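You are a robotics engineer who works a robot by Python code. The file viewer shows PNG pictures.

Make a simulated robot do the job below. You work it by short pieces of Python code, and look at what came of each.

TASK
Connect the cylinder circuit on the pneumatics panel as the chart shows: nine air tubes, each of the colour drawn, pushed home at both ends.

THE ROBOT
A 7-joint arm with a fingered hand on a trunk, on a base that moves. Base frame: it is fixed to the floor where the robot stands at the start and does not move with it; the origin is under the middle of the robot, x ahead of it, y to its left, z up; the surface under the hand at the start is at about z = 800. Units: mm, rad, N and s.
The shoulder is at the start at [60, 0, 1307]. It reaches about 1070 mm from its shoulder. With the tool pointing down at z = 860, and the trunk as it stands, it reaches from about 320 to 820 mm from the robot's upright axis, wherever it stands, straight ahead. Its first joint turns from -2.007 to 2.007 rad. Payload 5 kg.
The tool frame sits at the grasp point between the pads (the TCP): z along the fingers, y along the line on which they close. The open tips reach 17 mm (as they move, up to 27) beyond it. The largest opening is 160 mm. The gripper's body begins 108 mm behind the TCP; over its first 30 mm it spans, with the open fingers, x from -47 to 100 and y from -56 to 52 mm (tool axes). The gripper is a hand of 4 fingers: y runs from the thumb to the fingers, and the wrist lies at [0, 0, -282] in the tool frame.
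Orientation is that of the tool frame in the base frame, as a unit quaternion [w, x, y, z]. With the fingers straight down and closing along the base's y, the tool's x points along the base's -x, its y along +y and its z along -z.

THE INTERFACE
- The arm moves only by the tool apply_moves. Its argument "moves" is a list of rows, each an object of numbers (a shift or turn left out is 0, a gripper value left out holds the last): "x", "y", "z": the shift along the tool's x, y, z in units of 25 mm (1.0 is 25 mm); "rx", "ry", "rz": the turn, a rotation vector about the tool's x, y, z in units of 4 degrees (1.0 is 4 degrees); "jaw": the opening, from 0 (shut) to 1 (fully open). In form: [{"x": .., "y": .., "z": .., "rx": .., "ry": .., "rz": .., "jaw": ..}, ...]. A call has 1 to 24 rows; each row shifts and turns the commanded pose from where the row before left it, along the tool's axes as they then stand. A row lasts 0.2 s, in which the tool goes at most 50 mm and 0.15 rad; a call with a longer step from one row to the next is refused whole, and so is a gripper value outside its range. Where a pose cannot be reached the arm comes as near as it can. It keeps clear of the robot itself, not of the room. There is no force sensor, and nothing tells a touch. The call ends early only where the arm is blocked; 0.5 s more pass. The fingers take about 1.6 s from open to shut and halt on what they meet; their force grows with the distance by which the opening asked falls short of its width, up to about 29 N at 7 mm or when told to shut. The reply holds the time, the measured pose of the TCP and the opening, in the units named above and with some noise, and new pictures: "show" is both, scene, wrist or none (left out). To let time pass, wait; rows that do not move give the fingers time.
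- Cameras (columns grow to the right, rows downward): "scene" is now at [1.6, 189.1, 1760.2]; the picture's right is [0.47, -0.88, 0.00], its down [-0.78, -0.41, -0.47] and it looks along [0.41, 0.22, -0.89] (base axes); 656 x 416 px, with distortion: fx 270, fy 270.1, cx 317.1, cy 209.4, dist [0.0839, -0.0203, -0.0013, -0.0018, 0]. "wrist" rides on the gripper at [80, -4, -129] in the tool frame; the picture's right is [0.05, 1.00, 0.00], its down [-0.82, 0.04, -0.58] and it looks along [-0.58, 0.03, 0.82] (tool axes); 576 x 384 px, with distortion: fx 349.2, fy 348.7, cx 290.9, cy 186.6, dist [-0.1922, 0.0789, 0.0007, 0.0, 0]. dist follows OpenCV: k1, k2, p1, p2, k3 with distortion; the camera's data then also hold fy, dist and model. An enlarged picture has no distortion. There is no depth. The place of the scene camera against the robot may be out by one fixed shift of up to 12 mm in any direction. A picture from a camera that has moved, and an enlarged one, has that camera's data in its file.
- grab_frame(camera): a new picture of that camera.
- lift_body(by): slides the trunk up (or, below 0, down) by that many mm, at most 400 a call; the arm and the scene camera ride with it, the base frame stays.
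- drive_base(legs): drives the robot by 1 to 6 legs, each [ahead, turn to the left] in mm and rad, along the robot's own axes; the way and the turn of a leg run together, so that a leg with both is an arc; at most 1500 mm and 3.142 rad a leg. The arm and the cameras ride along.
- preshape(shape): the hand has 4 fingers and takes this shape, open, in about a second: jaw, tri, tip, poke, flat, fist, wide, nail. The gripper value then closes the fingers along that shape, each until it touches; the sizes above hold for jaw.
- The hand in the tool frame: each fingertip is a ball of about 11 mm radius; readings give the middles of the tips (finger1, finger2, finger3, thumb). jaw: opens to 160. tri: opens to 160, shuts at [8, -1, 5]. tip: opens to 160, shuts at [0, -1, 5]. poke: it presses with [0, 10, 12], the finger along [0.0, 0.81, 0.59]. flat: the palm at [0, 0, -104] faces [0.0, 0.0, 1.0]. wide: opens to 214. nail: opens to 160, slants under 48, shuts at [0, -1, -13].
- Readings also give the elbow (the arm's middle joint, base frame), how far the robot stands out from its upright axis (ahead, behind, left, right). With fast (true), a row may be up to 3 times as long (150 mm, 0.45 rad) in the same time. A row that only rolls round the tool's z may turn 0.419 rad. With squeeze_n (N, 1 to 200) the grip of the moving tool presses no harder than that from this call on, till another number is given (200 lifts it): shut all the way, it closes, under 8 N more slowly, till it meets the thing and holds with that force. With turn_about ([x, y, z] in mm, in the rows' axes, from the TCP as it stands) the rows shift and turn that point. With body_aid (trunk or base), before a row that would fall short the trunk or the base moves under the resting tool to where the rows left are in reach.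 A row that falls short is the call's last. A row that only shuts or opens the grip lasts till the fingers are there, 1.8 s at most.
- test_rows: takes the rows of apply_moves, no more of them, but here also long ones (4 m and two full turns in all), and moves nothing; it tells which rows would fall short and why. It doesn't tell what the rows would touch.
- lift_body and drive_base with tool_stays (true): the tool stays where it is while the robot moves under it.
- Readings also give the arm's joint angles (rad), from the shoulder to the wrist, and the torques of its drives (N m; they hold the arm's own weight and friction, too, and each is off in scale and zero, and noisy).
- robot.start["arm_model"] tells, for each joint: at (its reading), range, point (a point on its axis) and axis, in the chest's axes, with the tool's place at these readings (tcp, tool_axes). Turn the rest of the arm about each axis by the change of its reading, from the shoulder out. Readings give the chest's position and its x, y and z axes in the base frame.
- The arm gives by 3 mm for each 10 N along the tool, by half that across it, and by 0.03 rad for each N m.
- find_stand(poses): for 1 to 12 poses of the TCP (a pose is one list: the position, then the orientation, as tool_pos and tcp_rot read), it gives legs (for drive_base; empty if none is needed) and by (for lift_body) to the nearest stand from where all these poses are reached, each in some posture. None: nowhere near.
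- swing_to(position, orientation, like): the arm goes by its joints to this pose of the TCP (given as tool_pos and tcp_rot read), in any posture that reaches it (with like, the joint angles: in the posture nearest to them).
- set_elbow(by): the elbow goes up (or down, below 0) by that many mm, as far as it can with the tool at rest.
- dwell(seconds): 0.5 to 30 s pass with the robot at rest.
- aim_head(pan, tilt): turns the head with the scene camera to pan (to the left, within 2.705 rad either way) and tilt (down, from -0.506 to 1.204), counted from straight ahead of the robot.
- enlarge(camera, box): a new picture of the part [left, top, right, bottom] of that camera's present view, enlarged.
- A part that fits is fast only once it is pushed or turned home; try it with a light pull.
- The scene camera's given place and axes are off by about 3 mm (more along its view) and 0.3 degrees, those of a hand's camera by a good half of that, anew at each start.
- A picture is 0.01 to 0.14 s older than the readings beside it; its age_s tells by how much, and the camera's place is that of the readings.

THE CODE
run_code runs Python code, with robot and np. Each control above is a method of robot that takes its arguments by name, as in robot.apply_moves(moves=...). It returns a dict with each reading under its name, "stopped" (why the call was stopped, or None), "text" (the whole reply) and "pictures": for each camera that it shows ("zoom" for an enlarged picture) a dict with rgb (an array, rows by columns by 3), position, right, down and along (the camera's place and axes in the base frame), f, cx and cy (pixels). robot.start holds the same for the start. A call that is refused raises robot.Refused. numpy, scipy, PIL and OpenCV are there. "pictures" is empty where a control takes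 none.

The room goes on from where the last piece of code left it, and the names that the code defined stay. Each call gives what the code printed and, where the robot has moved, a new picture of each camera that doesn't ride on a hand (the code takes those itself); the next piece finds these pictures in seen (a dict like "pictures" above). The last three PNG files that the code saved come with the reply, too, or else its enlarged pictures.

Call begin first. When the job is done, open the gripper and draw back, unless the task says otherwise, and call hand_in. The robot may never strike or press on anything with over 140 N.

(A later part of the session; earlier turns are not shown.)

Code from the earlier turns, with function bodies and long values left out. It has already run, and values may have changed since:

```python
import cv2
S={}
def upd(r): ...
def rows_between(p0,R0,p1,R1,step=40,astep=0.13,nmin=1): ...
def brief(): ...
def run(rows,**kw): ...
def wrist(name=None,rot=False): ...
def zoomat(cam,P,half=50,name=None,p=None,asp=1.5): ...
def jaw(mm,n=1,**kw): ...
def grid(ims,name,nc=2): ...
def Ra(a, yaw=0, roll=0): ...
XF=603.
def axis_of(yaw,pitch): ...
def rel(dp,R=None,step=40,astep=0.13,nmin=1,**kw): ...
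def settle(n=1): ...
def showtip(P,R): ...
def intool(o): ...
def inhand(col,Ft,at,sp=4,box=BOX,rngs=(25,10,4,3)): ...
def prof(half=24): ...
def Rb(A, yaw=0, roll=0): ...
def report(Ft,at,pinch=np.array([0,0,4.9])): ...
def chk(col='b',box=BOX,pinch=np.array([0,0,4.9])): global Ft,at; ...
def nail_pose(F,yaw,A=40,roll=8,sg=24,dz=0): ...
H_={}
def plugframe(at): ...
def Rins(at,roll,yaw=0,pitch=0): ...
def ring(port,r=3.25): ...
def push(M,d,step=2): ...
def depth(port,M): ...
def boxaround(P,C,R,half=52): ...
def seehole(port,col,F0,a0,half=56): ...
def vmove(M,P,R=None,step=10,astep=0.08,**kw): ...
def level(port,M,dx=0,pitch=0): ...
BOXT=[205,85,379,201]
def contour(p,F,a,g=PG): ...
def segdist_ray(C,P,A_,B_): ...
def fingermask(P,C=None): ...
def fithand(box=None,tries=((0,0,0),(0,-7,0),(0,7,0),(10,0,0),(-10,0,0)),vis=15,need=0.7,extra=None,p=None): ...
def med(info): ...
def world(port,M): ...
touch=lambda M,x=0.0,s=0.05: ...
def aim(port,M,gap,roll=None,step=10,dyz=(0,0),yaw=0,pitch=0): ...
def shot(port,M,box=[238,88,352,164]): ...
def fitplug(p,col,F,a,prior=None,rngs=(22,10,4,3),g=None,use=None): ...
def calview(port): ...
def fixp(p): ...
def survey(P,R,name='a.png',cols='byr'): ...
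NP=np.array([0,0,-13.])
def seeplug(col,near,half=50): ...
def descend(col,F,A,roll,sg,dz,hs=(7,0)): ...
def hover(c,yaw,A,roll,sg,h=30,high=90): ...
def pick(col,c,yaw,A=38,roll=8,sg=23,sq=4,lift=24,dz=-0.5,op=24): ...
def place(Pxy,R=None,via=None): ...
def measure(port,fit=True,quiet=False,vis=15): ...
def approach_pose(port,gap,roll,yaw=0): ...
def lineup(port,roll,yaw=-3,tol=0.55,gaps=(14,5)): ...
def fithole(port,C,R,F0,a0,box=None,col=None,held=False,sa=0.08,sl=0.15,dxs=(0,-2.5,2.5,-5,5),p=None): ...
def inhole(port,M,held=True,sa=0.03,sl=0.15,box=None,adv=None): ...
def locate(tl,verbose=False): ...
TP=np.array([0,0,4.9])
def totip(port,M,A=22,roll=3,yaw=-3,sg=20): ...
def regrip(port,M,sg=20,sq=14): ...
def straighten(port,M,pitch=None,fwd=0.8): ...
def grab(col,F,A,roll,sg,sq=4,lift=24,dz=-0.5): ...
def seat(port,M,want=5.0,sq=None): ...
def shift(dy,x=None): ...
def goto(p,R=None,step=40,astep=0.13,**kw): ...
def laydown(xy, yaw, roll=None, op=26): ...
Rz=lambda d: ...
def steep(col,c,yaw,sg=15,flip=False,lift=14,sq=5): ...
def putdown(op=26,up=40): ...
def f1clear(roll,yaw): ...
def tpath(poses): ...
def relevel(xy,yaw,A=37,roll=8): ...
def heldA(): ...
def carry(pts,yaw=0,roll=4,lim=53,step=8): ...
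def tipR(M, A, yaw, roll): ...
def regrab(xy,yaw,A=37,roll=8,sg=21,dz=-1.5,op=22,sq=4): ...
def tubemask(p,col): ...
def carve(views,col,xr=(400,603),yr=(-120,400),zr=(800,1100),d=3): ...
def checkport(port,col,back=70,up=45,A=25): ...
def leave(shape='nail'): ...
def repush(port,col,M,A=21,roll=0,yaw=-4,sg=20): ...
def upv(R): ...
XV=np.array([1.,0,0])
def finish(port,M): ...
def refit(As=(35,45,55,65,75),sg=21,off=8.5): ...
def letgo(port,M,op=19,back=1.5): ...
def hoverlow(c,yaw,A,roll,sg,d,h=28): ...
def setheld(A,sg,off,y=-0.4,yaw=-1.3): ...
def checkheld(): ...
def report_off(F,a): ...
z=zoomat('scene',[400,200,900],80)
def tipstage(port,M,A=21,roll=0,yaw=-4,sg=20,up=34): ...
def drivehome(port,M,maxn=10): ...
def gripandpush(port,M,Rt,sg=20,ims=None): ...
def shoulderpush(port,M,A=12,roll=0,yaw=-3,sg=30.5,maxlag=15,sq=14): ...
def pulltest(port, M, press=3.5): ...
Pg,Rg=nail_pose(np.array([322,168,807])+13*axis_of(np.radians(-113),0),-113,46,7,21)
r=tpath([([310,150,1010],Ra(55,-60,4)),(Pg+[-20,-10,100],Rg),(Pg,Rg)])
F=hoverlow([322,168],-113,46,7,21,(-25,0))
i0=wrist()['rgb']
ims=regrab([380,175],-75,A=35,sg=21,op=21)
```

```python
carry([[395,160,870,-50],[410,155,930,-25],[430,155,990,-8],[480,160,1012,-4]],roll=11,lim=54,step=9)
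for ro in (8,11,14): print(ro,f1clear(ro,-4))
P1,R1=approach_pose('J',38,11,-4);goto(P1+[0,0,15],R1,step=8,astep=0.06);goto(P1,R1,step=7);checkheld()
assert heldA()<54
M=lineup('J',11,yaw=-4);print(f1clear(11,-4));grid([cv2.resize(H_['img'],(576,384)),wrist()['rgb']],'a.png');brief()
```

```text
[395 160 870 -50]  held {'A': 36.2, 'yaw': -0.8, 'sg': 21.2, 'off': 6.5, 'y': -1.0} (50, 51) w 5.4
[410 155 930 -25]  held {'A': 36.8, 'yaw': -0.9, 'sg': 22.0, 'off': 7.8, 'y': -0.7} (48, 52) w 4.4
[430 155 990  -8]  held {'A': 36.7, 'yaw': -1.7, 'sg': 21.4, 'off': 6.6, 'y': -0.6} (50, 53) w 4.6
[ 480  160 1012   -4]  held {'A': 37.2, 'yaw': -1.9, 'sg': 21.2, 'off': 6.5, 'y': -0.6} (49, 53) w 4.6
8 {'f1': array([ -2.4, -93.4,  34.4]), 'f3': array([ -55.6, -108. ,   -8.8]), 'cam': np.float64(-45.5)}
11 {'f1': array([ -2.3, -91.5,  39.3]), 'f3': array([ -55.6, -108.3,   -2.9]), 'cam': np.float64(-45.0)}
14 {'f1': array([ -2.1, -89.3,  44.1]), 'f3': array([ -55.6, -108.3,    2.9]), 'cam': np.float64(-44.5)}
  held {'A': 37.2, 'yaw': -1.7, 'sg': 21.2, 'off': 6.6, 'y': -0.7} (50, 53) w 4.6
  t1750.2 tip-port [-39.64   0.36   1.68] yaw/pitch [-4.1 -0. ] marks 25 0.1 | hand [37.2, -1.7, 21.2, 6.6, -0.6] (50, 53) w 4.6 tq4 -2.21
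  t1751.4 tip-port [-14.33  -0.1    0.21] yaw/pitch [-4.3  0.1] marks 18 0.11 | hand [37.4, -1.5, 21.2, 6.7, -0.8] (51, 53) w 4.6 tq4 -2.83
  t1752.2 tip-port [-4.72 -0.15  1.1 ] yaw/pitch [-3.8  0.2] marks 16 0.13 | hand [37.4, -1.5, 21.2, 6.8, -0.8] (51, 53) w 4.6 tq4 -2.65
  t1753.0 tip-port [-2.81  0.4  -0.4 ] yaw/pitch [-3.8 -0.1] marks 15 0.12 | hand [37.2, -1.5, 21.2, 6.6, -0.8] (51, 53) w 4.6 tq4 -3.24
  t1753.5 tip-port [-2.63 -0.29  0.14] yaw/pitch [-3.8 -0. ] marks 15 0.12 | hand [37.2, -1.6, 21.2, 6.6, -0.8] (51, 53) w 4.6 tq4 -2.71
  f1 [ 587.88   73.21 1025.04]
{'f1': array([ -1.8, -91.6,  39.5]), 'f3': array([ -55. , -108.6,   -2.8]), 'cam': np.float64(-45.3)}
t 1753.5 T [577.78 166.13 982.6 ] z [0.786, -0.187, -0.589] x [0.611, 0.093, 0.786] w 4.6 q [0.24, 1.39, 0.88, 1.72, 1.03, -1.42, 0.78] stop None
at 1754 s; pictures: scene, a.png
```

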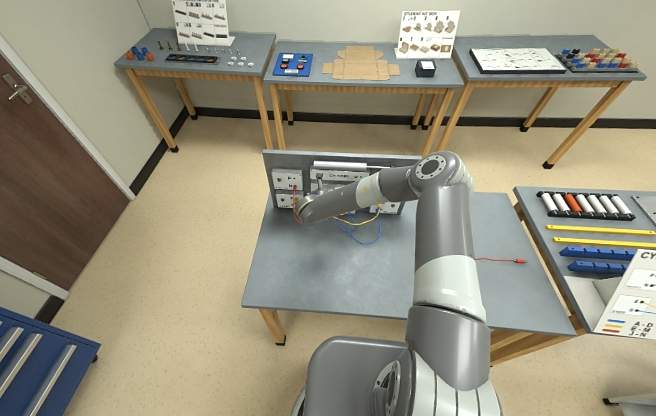

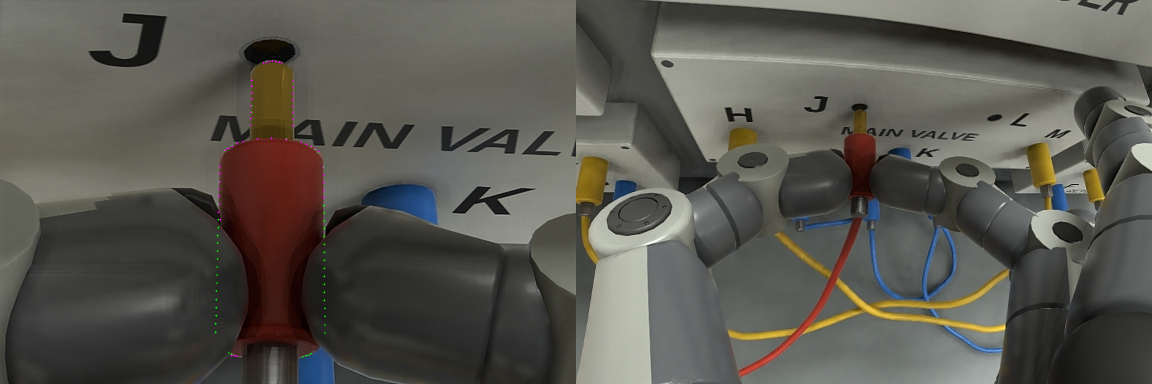

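```python
def drivehome(port,M,maxn=10,maxlag=7.0):
    ims=[M['img']];x0=M['tp'][0];cmd=0
    for k in range(maxn):
        push(M,[3,0,0],step=3);cmd+=3;M=inhole(port,M,sa=0.02,sl=0.15);lag=cmd-(M['tp'][0]-x0)
        if M['info']['n']<12: M['d']=0;print('  LOST');break
        if M['d']>13.0: break
        if lag>maxlag or report(M['tR'].T@(M['F']-M['tp']),M['tR'].T@M['a'],TP)['sg']<16: print('  resists, lag',round(lag,1));break
    ims.append(M['img']);M['lag']=lag;return M,ims
def gripandpush(port,M,Rt,sg=20,roll=0):
    ims=[M['img']]
    for k in range(4):
        Pc=M['F']-sg*M['a'];e=Pc-Rt@TP-M['tp']
        if k>0 and np.linalg.norm(e[1:])<0.9 and abs(e[0])<1.5: break
        vmove(M,M['tp']+e,Rt,step=8,astep=0.06);settle();M=inhole(port,M,held=False,sa=0.3,sl=0.4)
        if M['info']['n']<35: grid([M['img'],wrist()['rgb']],'a.png');raise RuntimeError('plug lost')
    pitch=float(np.degrees(np.arcsin(M['a'][2])))
    jaw(0,1,squeeze_n=6);run([dict(jaw=0)]+[dict(x=0)],squeeze_n=14);M=inhole(port,M,held=False,sa=0.06,sl=0.3)
    M=straighten(port,M,pitch=pitch+0.5)
    f1=M['tp']+M['tR']@np.array(S['r']['fingertips'][0]);print('  f1 centre at home',np.round(f1+[14.3-M['d'],0,0],1))
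    M,im2=drivehome(port,M);ims+=im2
    if M['d']>13: M=finish(port,M);ims.append(M['img']);grid(ims,'a.png');return M
    assert M['d']>6
    push(M,[-M['lag']+0.5,0,0],step=3);jaw(24,2,squeeze_n=200);M=inhole(port,M,held=False,sa=0.1,sl=0.3);assert M['info']['n']>40 and M['d']>6
    M=shoulderpush(port,M,A=13,roll=roll,yaw=-3)
    if M['d']>13: M=pulltest(port,M);grid([M['img'],wrist()['rgb']],'c.png')
    return M
def tipstage(port,M,A=21,roll=0,yaw=-4,sg=20,up=34):
    u=upv(M['tR']);run(rows_between(M['tp'],M['tR'],M['tp']-9*XV+7*u,M['tR'],step=6)+rows_between(M['tp']-9*XV+7*u,M['tR'],M['tp']-14*XV+25*u,M['tR'],step=9))
    rel([-4,0,up-25],step=10);rel([-30,0,4],step=16);upd(robot.preshape(shape='tip'));jaw(26,1,squeeze_n=200)
    H_.update(P=TP,box=BOXT);Mg=dict(a=axis_of(np.arctan2(M['a'][1],M['a'][0]),np.radians(8.5)));Rt=tipR(Mg,A,yaw,roll);Pc=M['F']-sg*M['a']
    goto(Pc-14*XV+(up+8)*upv(Rt)-Rt@TP,Rt,step=12,astep=0.1);goto(Pc-8*XV+25*upv(Rt)-Rt@TP,Rt,step=10);settle()
    M=inhole(port,dict(M,tp=S['p']),held=False,sa=0.3,sl=0.4)
    if M['info']['n']<40: grid([M['img'],wrist()['rgb']],'a.png');raise RuntimeError('plug not found in the hole')
    return gripandpush(port,M,tipR(M,A,yaw,roll),sg,roll)
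M,ims=seat('J',M,want=3.8)
M=letgo('J',M,back=2.0);grid(ims+[M['img'],wrist()['rgb']],'b.png')
if M['d']>2: M=tipstage('J',M,A=20,roll=7,yaw=-4)
```

```text
t1754.4 depth 2.2 hand moved [ 4.76  0.59 -0.28] off [0.14 0.04] yaw/pitch [-4.4  0.8] marks 16 | [37.9, -0.9, 21.2, 6.9, -0.8] 34 12 w 4.6 tq4 -3.54
  t1755.1 depth 2.5 hand moved [ 0.52 -0.44 -0.24] off [0.12 0.04] yaw/pitch [-3.5  1.5] marks 16 | [38.8, -1.5, 20.9, 7.1, -0.8] 36 12 w 4.6 tq4 -4.49
  t1755.8 depth 3.1 hand moved [1.4  0.6  0.07] off [0.18 0.05] yaw/pitch [-4.7  1.7] marks 14 | [38.8, -0.3, 20.1, 7.2, -0.8] 32 13 w 5.1 tq4 -4.56
  t1756.5 depth 3.7 hand moved [ 0.72  0.21 -0.19] off [0.18 0.04] yaw/pitch [-5.4  2. ] marks 14 | [39.0, 0.4, 19.9, 7.2, -0.9] 30 13 w 5.2 tq4 -6.21
  t1758.8 depth 3.6 hand moved [ 1.13  0.08 -1.12] off [0.23 0.3 ] yaw/pitch [-2.9  3.4] marks 14 | [40.8, -1.8, 18.6, 6.8, 0.6] 71 13 w 19.0 tq4 -3.08
  t1768.2 depth 3.6 hand moved [-2.74  0.05  2.15] off [0.32 1.03] yaw/pitch [-2.2  7. ] marks 17 | [19.1, -5.0, 26.5, 29.2, -2.9] 69 13 w 26.3 tq4 -0.97
  t1769.7 depth 3.6 hand moved [  9.97  -0.73 -28.47] off [0.36 1.  ] yaw/pitch [-2.1  6.8] marks 10 | [20.3, -4.2, 20.1, 0.3, 0.5] 66 12 w 26.3 tq4 -1.24
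  t1772.1 depth 4.8 hand moved [ 0.15  0.08 -0.09] off [0.14 0.25] yaw/pitch [0.8 9.2] marks 7 | [23.1, -6.8, 20.9, 1.9, 2.1] 32 12 w 8.9 tq4 -1.23
  t1773.3 depth 5.2 hand moved [-0.3  -0.35  0.58] off [0.1 0.2] yaw/pitch [1.  1.6] marks 8 | [22.9, -7.5, 21.5, 2.5, 2.3] 29 12 w 8.9 tq4 -2.42
  f1 centre at home [ 582.1   76.4 1026. ]
  t1773.7 depth 6.1 hand moved [ 1.09  0.63 -0.25] off [0.08 0.07] yaw/pitch [0.2 2.9] marks 8 | [24.3, -6.5, 21.3, 3.1, 2.4] 24 12 w 8.9 tq4 -3.81
  t1774.2 depth 8.8 hand moved [ 3.08 -0.28 -0.6 ] off [0.07 0.06] yaw/pitch [0.5 3.6] marks 7 | [25.1, -6.7, 20.9, 2.6, 2.4] 26 12 w 8.8 tq4 -3.77
  t1774.8 depth 9.6 hand moved [ 1.32  0.07 -0.56] off [0.13 0.05] yaw/pitch [0.7 4.4] marks 7 | [26.0, -6.8, 20.4, 2.4, 2.5] 28 13 w 9.0 tq4 -5.9
  t1775.2 depth 10.5 hand moved [ 1.46  0.28 -0.43] off [0.16 0.03] yaw/pitch [0.3 5. ] marks 7 | [26.5, -6.3, 19.9, 2.1, 2.6] 28 13 w 9.2 tq4 -7.09
  t1775.7 depth 11.2 hand moved [1.23 0.02 0.08] off [0.12 0.02] yaw/pitch [0.4 5.1] marks 7 | [26.7, -6.4, 19.4, 2.1, 2.7] 27 13 w 9.6 tq4 -9.03
  t1776.2 depth 14.7 hand moved [ 4.04 -0.02 -0.22] off [ 0.1  -0.03] yaw/pitch [0.1 4.4] marks 6 | [26.0, -6.2, 18.9, 1.3, 2.7] 28 13 w 9.7 tq4 -7.65
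  t1776.6 depth 14.7 hand moved [0.16 0.13 0.09] off [ 0.1  -0.01] yaw/pitch [0.7 4.4] marks 6 | [26.2, -6.8, 18.7, 1.5, 3.0] 28 13 w 9.6 tq4 -9.54
  t1777.8 depth 14.8 hand moved [-1.22 -0.71  0.46] off [0.05 0.  ] yaw/pitch [1.2 4.2] marks 6 | [25.7, -7.3, 19.9, 1.9, 2.4] 29 13 w 9.2 tq4 -3.15
  t1781.1 depth 14.2 hand moved [-10.84   2.76  24.6 ] off [-0.02  0.21] yaw/pitch [0.7 2. ] marks 18 | [23.4, -7.2, 29.3, 26.0, 2.2] 64 13 w 21.0 tq4 -2.33
J HOME ['D', 'A', 'B', 'K', 'C', 'F', 'M', 'E', 'G', 'H', 'N', 'J']
at 1781 s; pictures: scene, b.png, a.png
```

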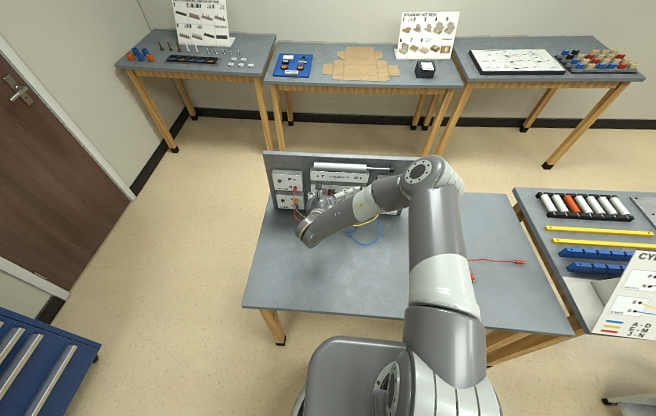

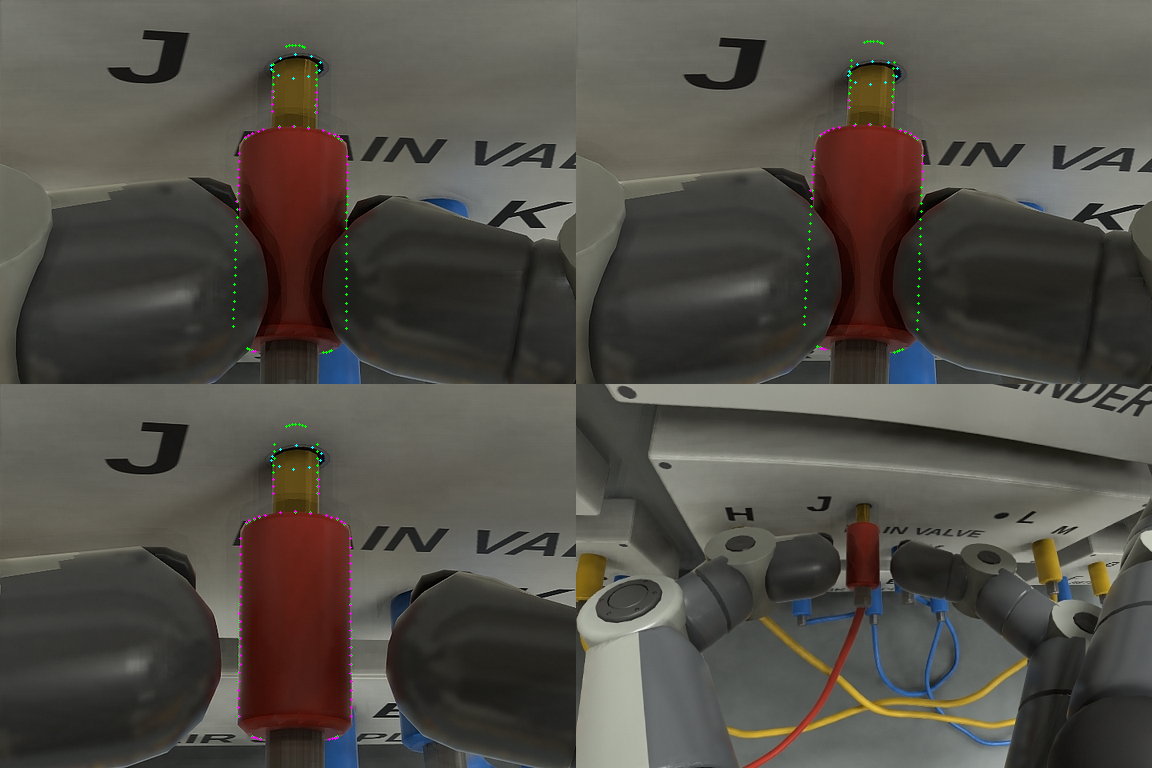

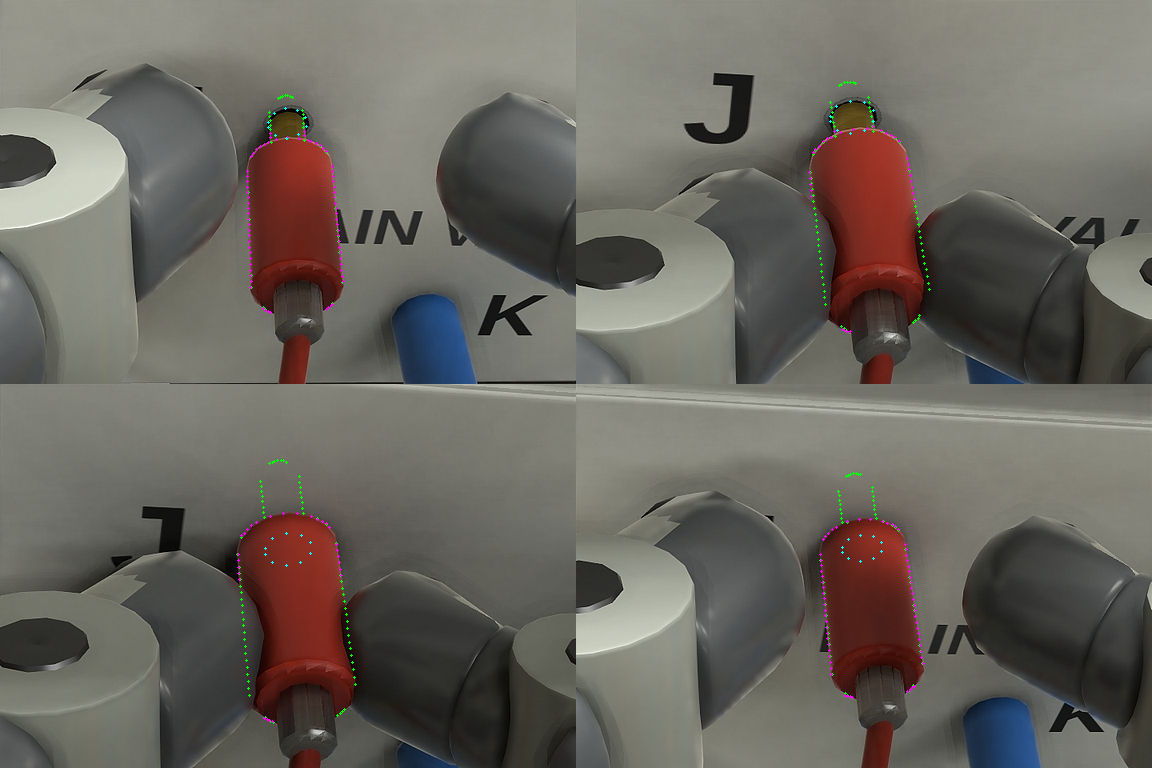

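```python
leave();goto([450,170,1090],Ra(40,0),step=25);goto([400,200,1080],Ra(48,0));settle();v=[fixp(wrist('a.png'))]
goto([360,200,1000],Ra(25,0));settle();v.append(fixp(wrist()))
Pt=carve(v,'r',xr=(380,603),yr=(120,360),zr=(815,1020))
for y in range(160,340,20):
    s=Pt[np.abs(Pt[:,1]-y)<4]
    if len(s): print(y,np.round(np.median(s,0)),np.round(s.std(0)),len(s))
goto([360,0,1080],Ra(50,0));shift(-250,x=-165)
out=survey([640,-390,980],Ra(45,0),'b.png','r')
```

```text
160 [596. 162. 912.] [5. 0. 9.] 36
180 [521. 177. 926.] [ 8.  2. 18.] 144
200 [500. 198. 902.] [4. 1. 7.] 29
220 [485. 222. 899.] [3. 1. 4.] 13
240 [479. 240. 902.] [2. 3. 4.] 21
260 [476. 258. 908.] [2. 1. 4.] 13
280 [479. 280. 923.] [3. 2. 6.] 24
300 [500. 300. 953.] [ 8.  2. 18.] 201
320 [545. 318. 938.] [ 8.  1. 14.] 136
base [-185.14   -4.6 ] 1.598 None
base [-180.16 -252.06] 1.599 None
base [-178.68 -250.03] 0.002 None
base [-166.11 -249.18] 0.004 None
t 1804.4 T [ 638.19 -392.86  979.4 ] z [0.703, 0.0, -0.712] x [0.712, -0.003, 0.703] w 160.0 q [0.68, 1.16, 0.56, 1.64, 0.4, -0.36, 0.72] stop None
r [ 740.13 -359.24] 0
r [ 729.   -406.84] -1
at 1804 s; pictures: scene, a.png, b.png
```

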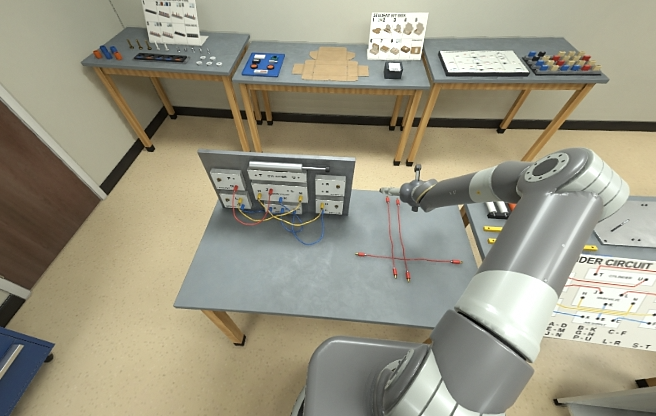

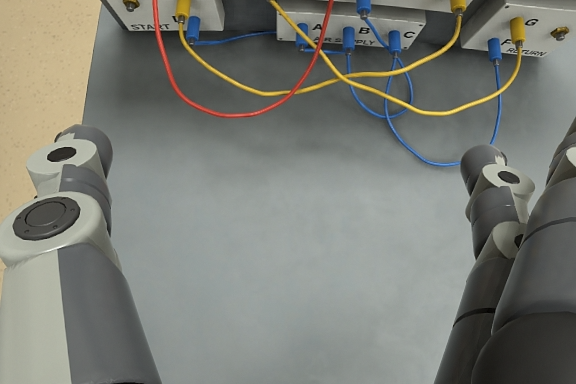

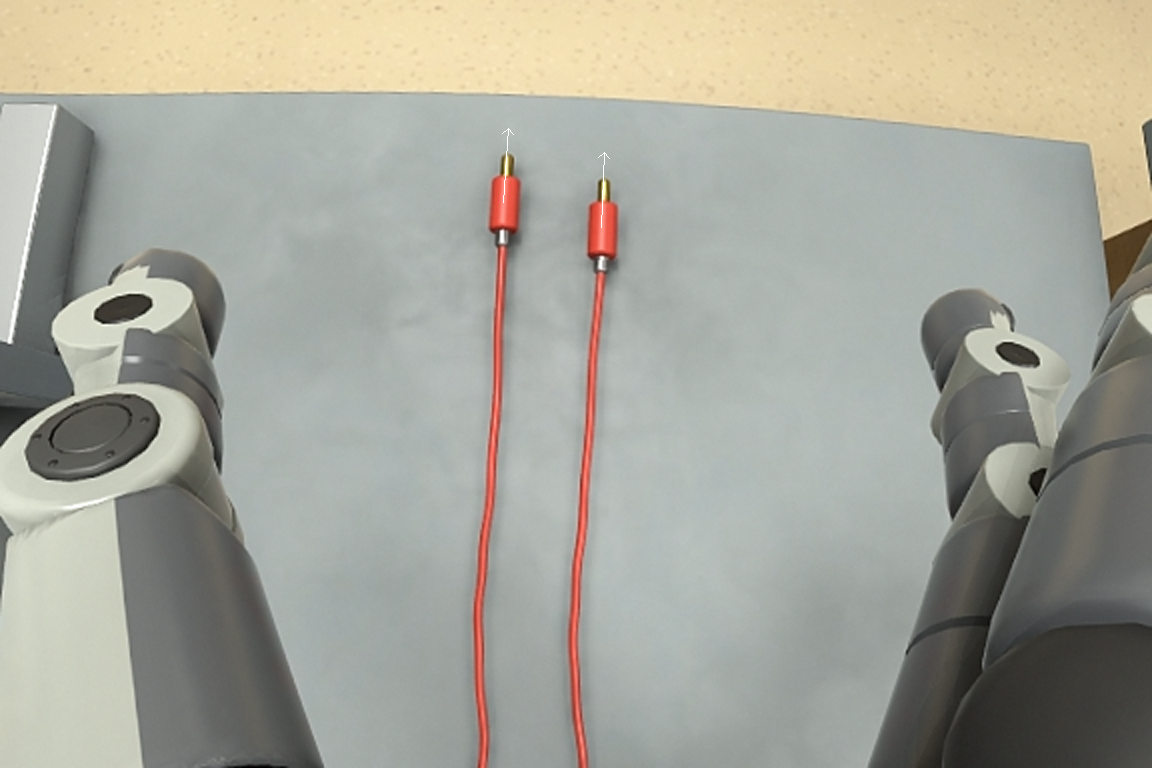

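```python
jaw(22,1,squeeze_n=200)
F=hover([740,-359],0,36,10,19);brief();i0=wrist()['rgb']
ims=grab('r',F,36,10,19,lift=14,dz=-1.0)
run([dict(jaw=0),dict(x=0)],squeeze_n=8);run([dict(jaw=0),dict(x=0),dict(x=0)],squeeze_n=12);checkheld()
grid([i0]+ims+[wrist()['rgb']],'a.png')
```

```text
t 1810.3 T [ 744.91 -360.46  834.2 ] z [0.811, -0.099, -0.577] x [0.585, 0.142, 0.798] w 20.4 q [0.44, 1.68, 0.57, 1.0, 0.26, -0.49, 0.69] stop None
  plug [ 751.24 -359.89  807.09] 0.3 80 move [ -2.41  -2.1  -22.45]
  plug [ 751.88 -360.83  807.15] 0.3 81 move [-1.81  0.11 -7.88]
  left over [-0.76  0.15 -3.3 ] 80
  held {'A': 39.1, 'yaw': -1.6, 'sg': 18.6, 'off': 8.6, 'y': -0.0} (45, 53) w 5.6
  held {'A': 39.0, 'yaw': -0.6, 'sg': 18.4, 'off': 7.9, 'y': -0.3} (46, 53) w 4.7
at 1817 s; pictures: scene, a.png
```

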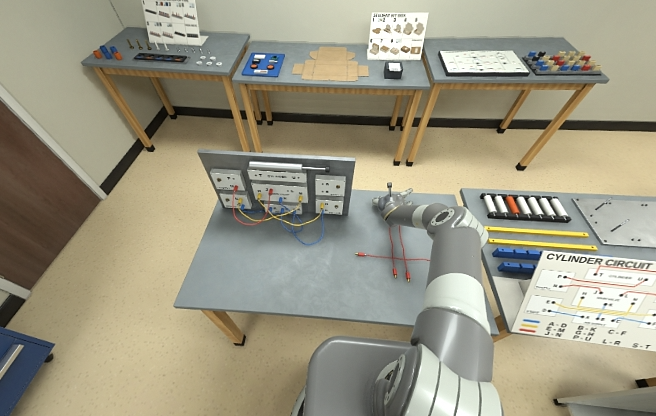

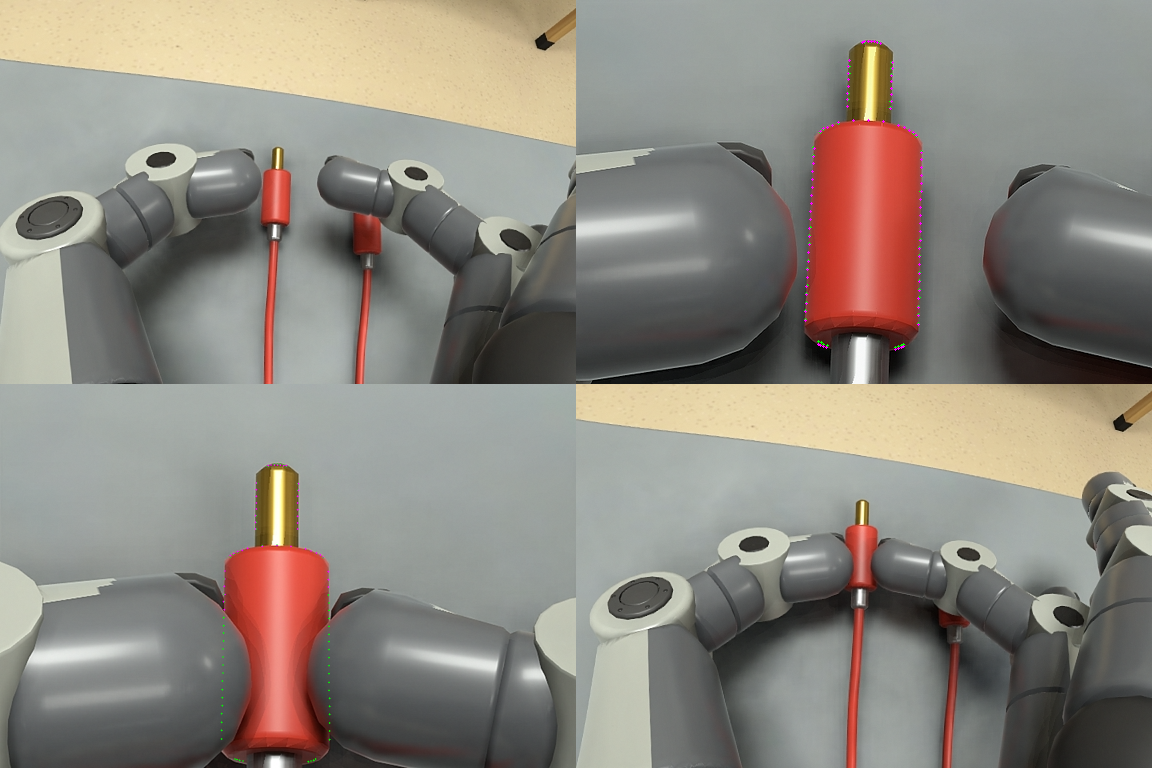

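```python
goto([720,-350,890],Ra(39,3,8),step=9);goto([665,-320,950],Ra(39,8,8),step=10);checkheld()
carry([[590,-280,970,15],[510,-200,950,25],[440,-110,910,35],[400,-20,865,40]],roll=8,lim=66,step=11)
z=zoomat('scene',[420,-200,850],80);grid([cv2.resize(H_['img'],(576,384)),wrist()['rgb'],z['rgb'][:384,:576]],'a.png');brief()
```

```text
held {'A': 65.5, 'yaw': 1.2, 'sg': 13.9, 'off': 10.6, 'y': -0.4} (43, 54) w 4.6
[ 590 -280  970   15]  held {'A': 67.2, 'yaw': 1.3, 'sg': 13.6, 'off': 10.7, 'y': -0.5} (42, 54) w 4.6
Traceback (most recent call last):
  File "code185", line 2, in <module>
    carry([[590,-280,970,15],[510,-200,950,25],[440,-110,910,35],[400,-20,865,40]],roll=8,lim=66,step=11)
    ~~~~~^^^^^^^^^^^^^^^^^^^^^^^^^^^^^^^^^^^^^^^^^^^^^^^^^^^^^^^^^^^^^^^^^^^^^^^^^^^^^^^^^^^^^^^^^^^^^^^^
  File "code136", line 6, in carry
    if heldA()>lim: raise RuntimeError('pivoted')
                    ^^^^^^^^^^^^^^^^^^^^^^^^^^^^^
RuntimeError: pivoted
at 1824 s; pictures: scene, 4008_zoom.png, 4010_zoom.png
```

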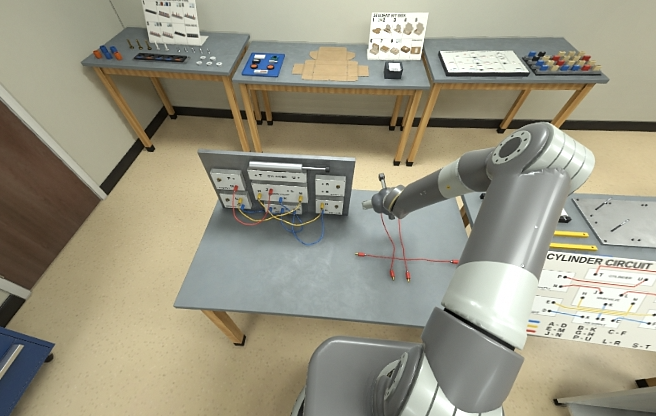

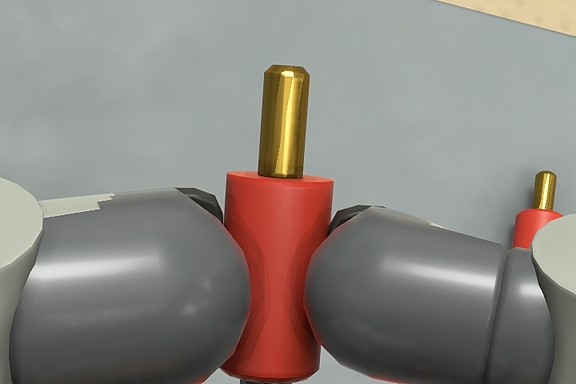

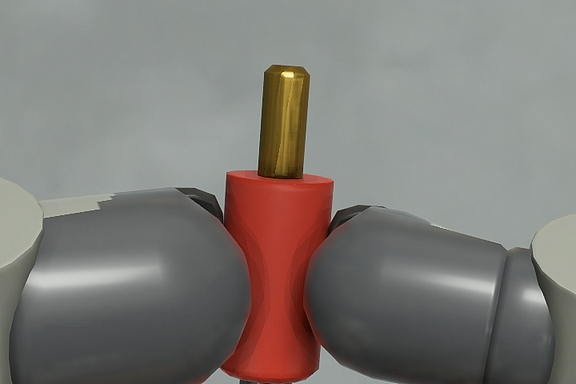

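```python
carry([[510,-200,925,25],[445,-110,885,38],[410,-20,850,50],[410,90,840,55],[420,200,838,50]],roll=7,lim=80,step=11)
z=zoomat('scene',[420,-100,850],90);grid([cv2.resize(H_['img'],(576,384)),wrist()['rgb'],z['rgb']],'a.png');brief()
```

```text
[ 510 -200  925   25]  held {'A': 68.9, 'yaw': 1.1, 'sg': 13.2, 'off': 10.9, 'y': -0.4} (41, 54) w 4.6
[ 445 -110  885   38]  held {'A': 69.4, 'yaw': 1.0, 'sg': 13.1, 'off': 10.7, 'y': -0.5} (41, 53) w 4.6
[410 -20 850  50]  held {'A': 68.8, 'yaw': 1.0, 'sg': 13.2, 'off': 10.8, 'y': -0.5} (41, 53) w 4.6
[410  90 840  55]  held {'A': 68.7, 'yaw': 0.9, 'sg': 13.3, 'off': 10.7, 'y': -0.4} (42, 53) w 4.6
[420 200 838  50]  held {'A': 69.1, 'yaw': 0.5, 'sg': 13.2, 'off': 10.8, 'y': -0.4} (42, 53) w 4.4
t 1837.1 T [419.71 199.32 838.9 ] z [0.484, 0.428, -0.764] x [0.43, 0.643, 0.633] w 4.4 q [-0.19, 1.45, 0.62, 1.63, 0.56, -0.68, 0.5] stop None
at 1837 s; pictures: scene, a.png
```

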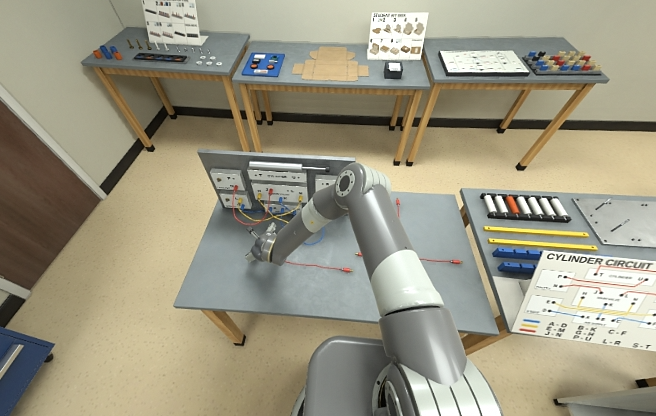

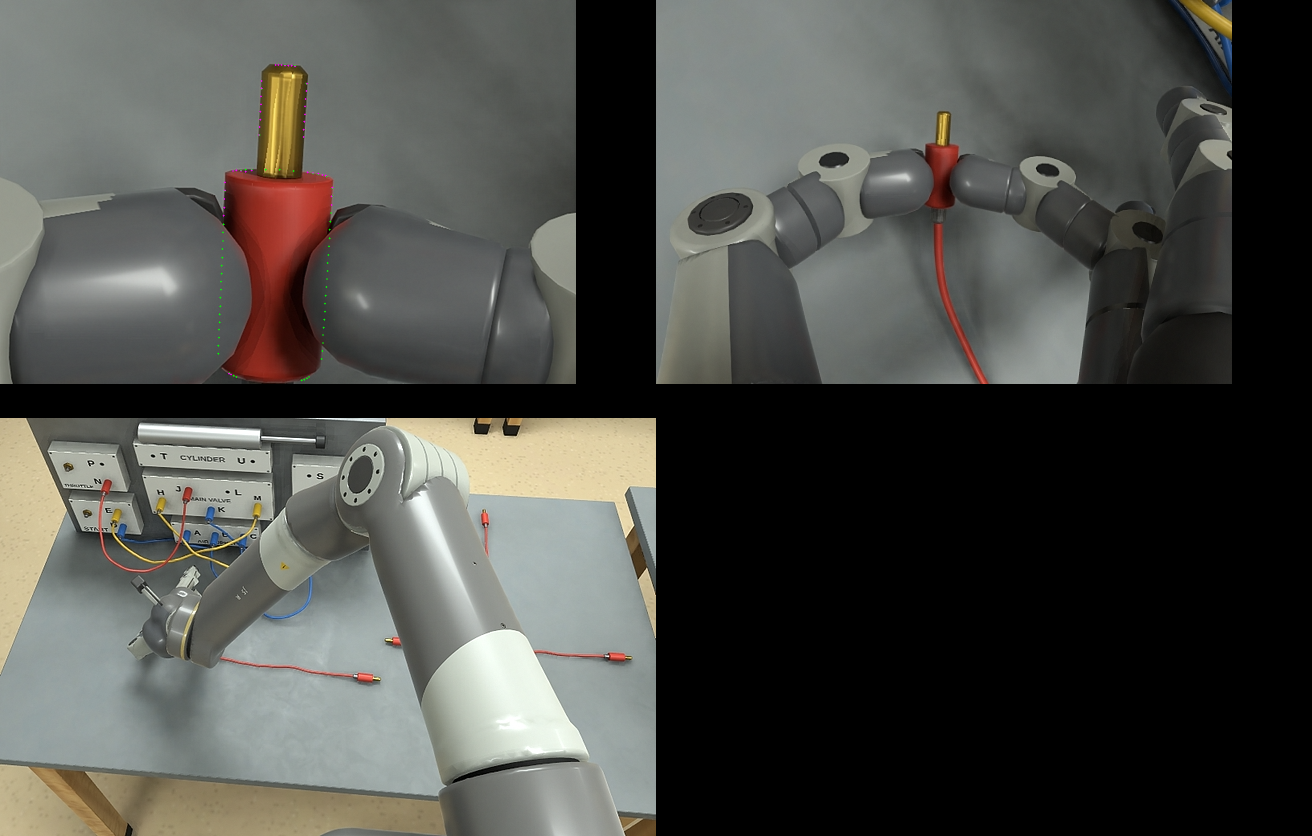

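```python
carry([[400,275,835,60]],roll=7,lim=80,step=11)
ims=regrab([395,275],62,A=34,sg=21.5,op=21)
run([dict(jaw=0),dict(x=0)],squeeze_n=8);run([dict(jaw=0),dict(x=0),dict(x=0)],squeeze_n=12);checkheld()
grid(ims+[cv2.resize(H_['img'],(576,384)),wrist()['rgb']],'b.png')
carry([[392,265,860,45],[392,240,910,28],[400,195,970,12],[430,140,1015,0],[490,100,1015,-4]],roll=8,lim=55,step=9)
for ro in (0,5,10): print(ro,f1clear(ro,-3))
z=zoomat('scene',[420,-50,880],90);grid([cv2.resize(H_['img'],(576,384)),wrist()['rgb'],z['rgb']],'a.png');brief()
```

```text
[400 275 835  60]  held {'A': 69.1, 'yaw': 1.0, 'sg': 13.2, 'off': 10.6, 'y': -0.4} (42, 53) w 4.9
  held {'A': 59.0, 'yaw': 1.5, 'sg': 15.0, 'off': 9.4, 'y': -0.6} (40, 51) w 3.2
  plug [395.06 283.79 807.43] 67.2 75 move [-2.24  0.02 -4.07]
  before {'A': 34.0, 'yaw': -0.2, 'sg': 21.3, 'off': 7.0, 'y': -1.6} [[29.9, 124.7, -14.9], [-0.6, 21.0, -10.9], [-29.2, 124.9, -14.5], [0.6, -23.0, -14.3]]
  held {'A': 33.8, 'yaw': -1.5, 'sg': 20.6, 'off': 5.9, 'y': -0.6} (52, 52) w 6.0
  held {'A': 34.9, 'yaw': -1.8, 'sg': 20.4, 'off': 6.2, 'y': -0.1} (52, 52) w 5.9
  held {'A': 35.0, 'yaw': -1.7, 'sg': 20.6, 'off': 6.3, 'y': -0.3} (52, 53) w 5.1
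[392 265 860  45]  held {'A': 37.4, 'yaw': -2.3, 'sg': 20.7, 'off': 7.0, 'y': -0.1} (51, 51) w 4.4
[392 240 910  28]  held {'A': 41.5, 'yaw': -2.5, 'sg': 20.3, 'off': 7.6, 'y': -0.1} (52, 52) w 4.4
[400 195 970  12]  held {'A': 55.5, 'yaw': -1.3, 'sg': 18.4, 'off': 9.4, 'y': -0.2} (50, 50) w 4.4
Traceback (most recent call last):
  File "code187", line 5, in <module>
    carry([[392,265,860,45],[392,240,910,28],[400,195,970,12],[430,140,1015,0],[490,100,1015,-4]],roll=8,lim=55,step=9)
    ~~~~~^^^^^^^^^^^^^^^^^^^^^^^^^^^^^^^^^^^^^^^^^^^^^^^^^^^^^^^^^^^^^^^^^^^^^^^^^^^^^^^^^^^^^^^^^^^^^^^^^^^^^^^^^^^^^^
  File "code136", line 6, in carry
    if heldA()>lim: raise RuntimeError('pivoted')
                    ^^^^^^^^^^^^^^^^^^^^^^^^^^^^^
RuntimeError: pivoted
at 1861 s; pictures: scene, b.png
```

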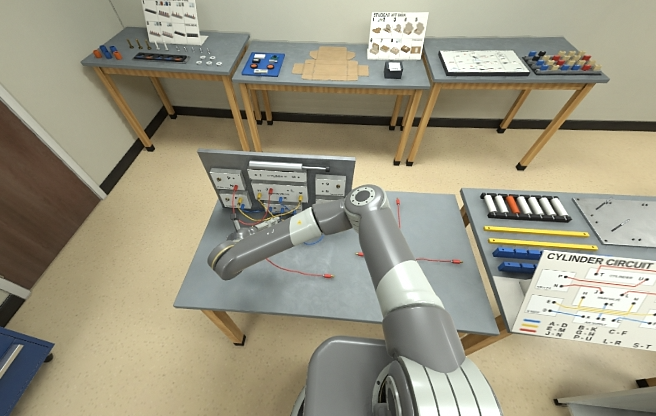

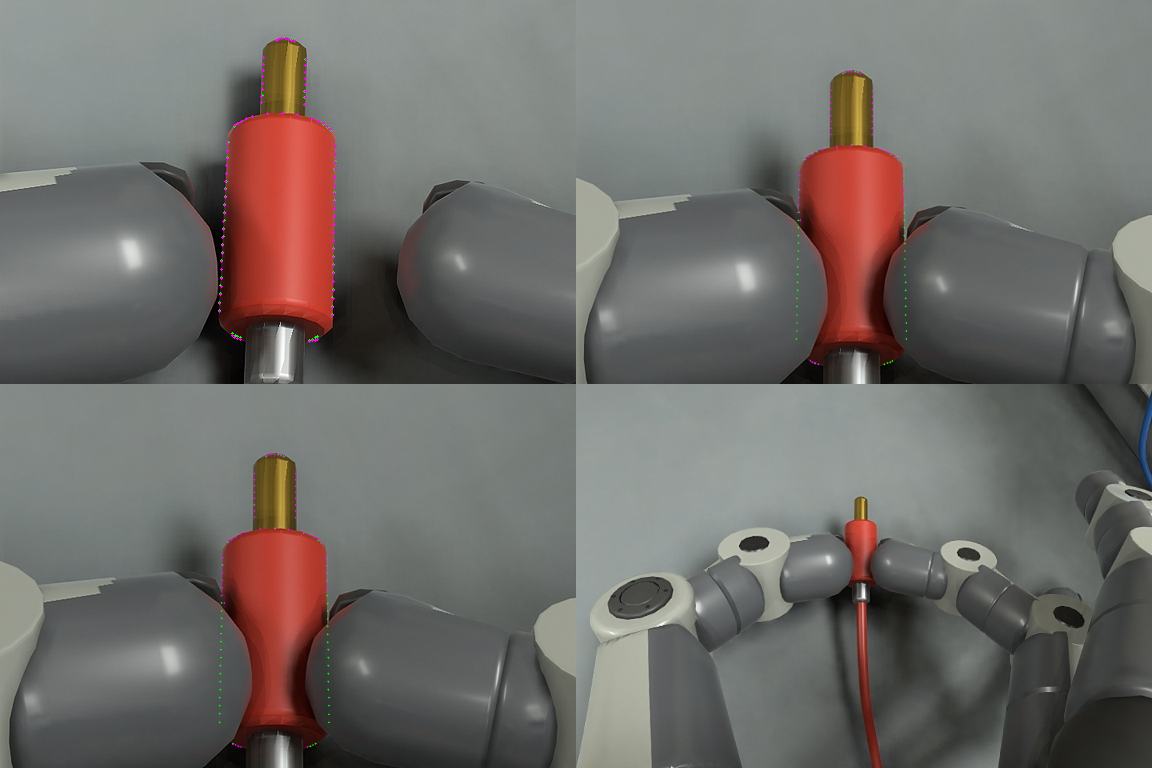

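```python
run([dict(jaw=0),dict(x=0)],squeeze_n=14)
for P,y in (([405,160,985],8),([430,120,1008],2),([485,97,1012],-3),([520,95,1000],-3)):
    goto(P,Ra(33,y,6),step=8,astep=0.06);checkheld()
z=zoomat('scene',[420,-50,880],90);grid([cv2.resize(H_['img'],(576,384)),wrist()['rgb'],z['rgb']],'a.png');brief()
for ro in (0,5,10): print(ro,f1clear(ro,-3))
```

```text
held {'A': 55.5, 'yaw': -0.9, 'sg': 18.4, 'off': 9.3, 'y': -0.3} (50, 50) w 4.4
  held {'A': 56.4, 'yaw': -0.9, 'sg': 18.3, 'off': 9.3, 'y': -0.3} (41, 50) w 4.5
  held {'A': 55.7, 'yaw': -0.9, 'sg': 18.3, 'off': 9.5, 'y': -0.3} (50, 50) w 4.5
  held {'A': 55.9, 'yaw': -0.9, 'sg': 18.3, 'off': 9.6, 'y': -0.3} (50, 49) w 4.5
t 1875.3 T [ 521.62   95.57 1001.2 ] z [0.837, -0.105, -0.537] x [0.544, 0.059, 0.837] w 4.5 q [0.04, 1.62, 1.13, 1.68, 1.08, -1.84, 0.94] stop None
0 {'f1': array([  8.1, -94.8,  11.8]), 'f3': array([-53.6, -92.1, -21. ]), 'cam': np.float64(-0.5)}
5 {'f1': array([  8.2, -93.4,  20. ]), 'f3': array([-53.6, -93.6, -12.7]), 'cam': np.float64(0.1)}
10 {'f1': array([  8.3, -91.3,  28.1]), 'f3': array([-53.7, -94.3,  -4.2]), 'cam': np.float64(0.7)}
at 1877 s; pictures: scene, a.png
```

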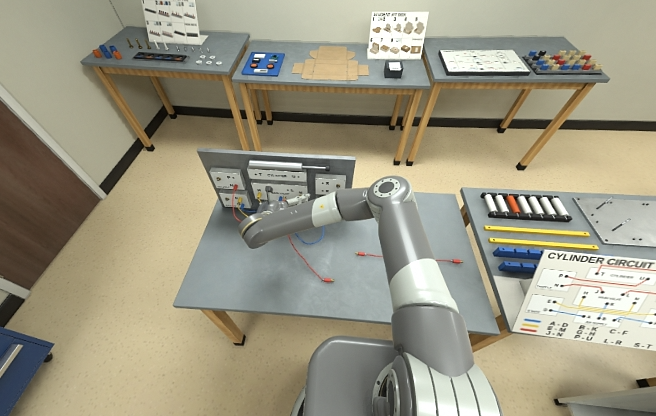

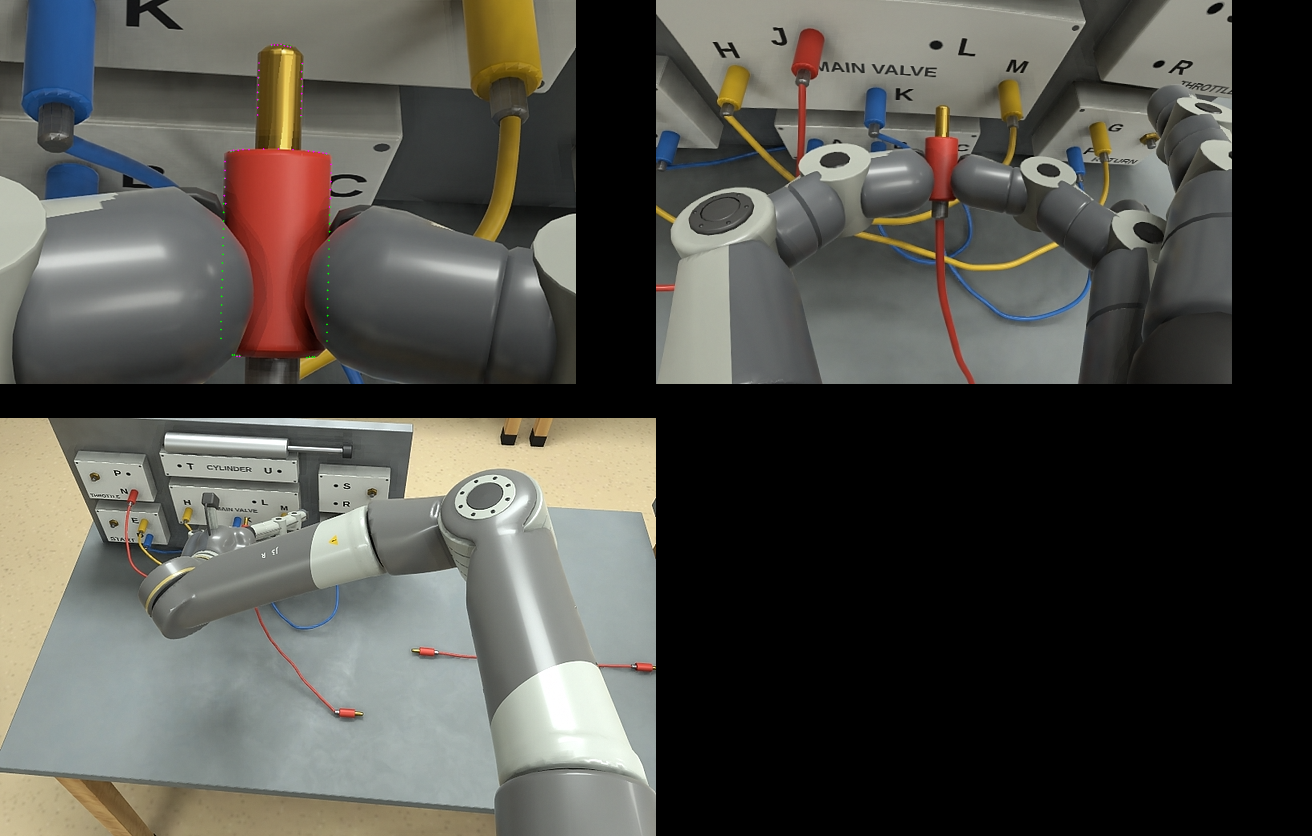

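```python
def camclear(M):
    return round(XF-max((M['tp']+M['tR']@np.array([100,y_,-108]))[0] for y_ in(-20,20)),1)
def lineup(port,roll,yaw=-3,pitch=0,tol=0.55,gaps=(25,14,5),Amax=54):
    M=measure(port)
    def ok(): assert heldA()-pitch<Amax and report(H_['F'],H_['a'],NP)['off']<13,'too steep'
    for g in gaps:
        if -M['e'][0]>g+4: ok();aim(port,M,g,roll=roll,yaw=yaw,pitch=pitch);M=measure(port)
    for k in range(6):
        ang=np.degrees([np.arctan2(M['a'][1],M['a'][0])-np.radians(yaw),np.arcsin(M['a'][2])-np.radians(pitch)])
        if np.linalg.norm(M['e'][1:])<tol and -4<M['e'][0] and np.abs(ang).max()<2.5: break
        ok();aim(port,M,2.5,roll=roll if np.abs(ang).max()>1.2 else None,yaw=yaw,pitch=pitch);M=measure(port)
    print('  f1',M['tp']+M['tR']@np.array(S['r']['fingertips'][0]),'camera gap',camclear(M));return M
M=measure('L');aim('L',M,40,roll=3,yaw=-3,pitch=14);M=measure('L');aim('L',M,30,roll=3,yaw=-3,pitch=8)
M=lineup('L',3,yaw=-3,pitch=5)
grid([cv2.resize(H_['img'],(576,384)),wrist()['rgb']],'a.png');brief()
```

```text
t1875.3 tip-port [-61.94   1.33  27.47] yaw/pitch [ 0.4 23. ] marks 28 0.12 | hand [55.9, -0.9, 18.3, 9.7, -0.2] (50, 50) w 4.5 tq4 -0.03
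  t1878.2 tip-port [-40.1   -0.46   0.97] yaw/pitch [-2.9 14.6] marks 26 0.11 | hand [56.6, -0.7, 18.2, 9.5, -0.3] (49, 49) w 4.5 tq4 0.04
  t1880.3 tip-port [-30.38   0.34  -0.42] yaw/pitch [-3.7  8.3] marks 25 0.09 | hand [56.8, 0.0, 18.2, 9.5, -0.5] (48, 48) w 4.2 tq4 -0.35
  t1883.1 tip-port [-24.64  -0.25  -0.63] yaw/pitch [-3.1  5.1] marks 24 0.09 | hand [56.8, -0.0, 18.2, 9.4, -0.5] (48, 48) w 4.2 tq4 -0.5
  t1885.0 tip-port [-14.2   -1.03   0.93] yaw/pitch [-3.1  5. ] marks 26 0.07 | hand [56.8, -0.0, 18.2, 9.4, -0.5] (48, 48) w 4.2 tq4 -0.86
  t1887.2 tip-port [-6.15 -0.07 -0.4 ] yaw/pitch [-2.4  4.9] marks 16 0.1 | hand [57.1, -0.7, 18.1, 9.5, -0.3] (50, 50) w 4.1 tq4 -0.5
  t1888.9 tip-port [-1.53  0.71 -0.12] yaw/pitch [-2.3  4.5] marks 16 0.12 | hand [56.8, -0.8, 18.2, 9.6, -0.3] (50, 50) w 4.1 tq4 -1.13
  t1890.7 tip-port [-2.45 -0.4  -0.16] yaw/pitch [-2.3  4.8] marks 16 0.11 | hand [57.0, -0.8, 18.2, 9.6, -0.3] (50, 50) w 4.1 tq4 -1.07
  f1 [ 597.85    0.99 1001.53] camera gap 12.7
t 1890.7 T [578.24  95.11 979.3 ] z [0.61, -0.077, -0.789] x [0.79, -0.016, 0.612] w 4.1 q [0.06, 1.61, 1.25, 1.4, 1.32, -1.49, 0.47] stop None
at 1891 s; pictures: scene, a.png
```

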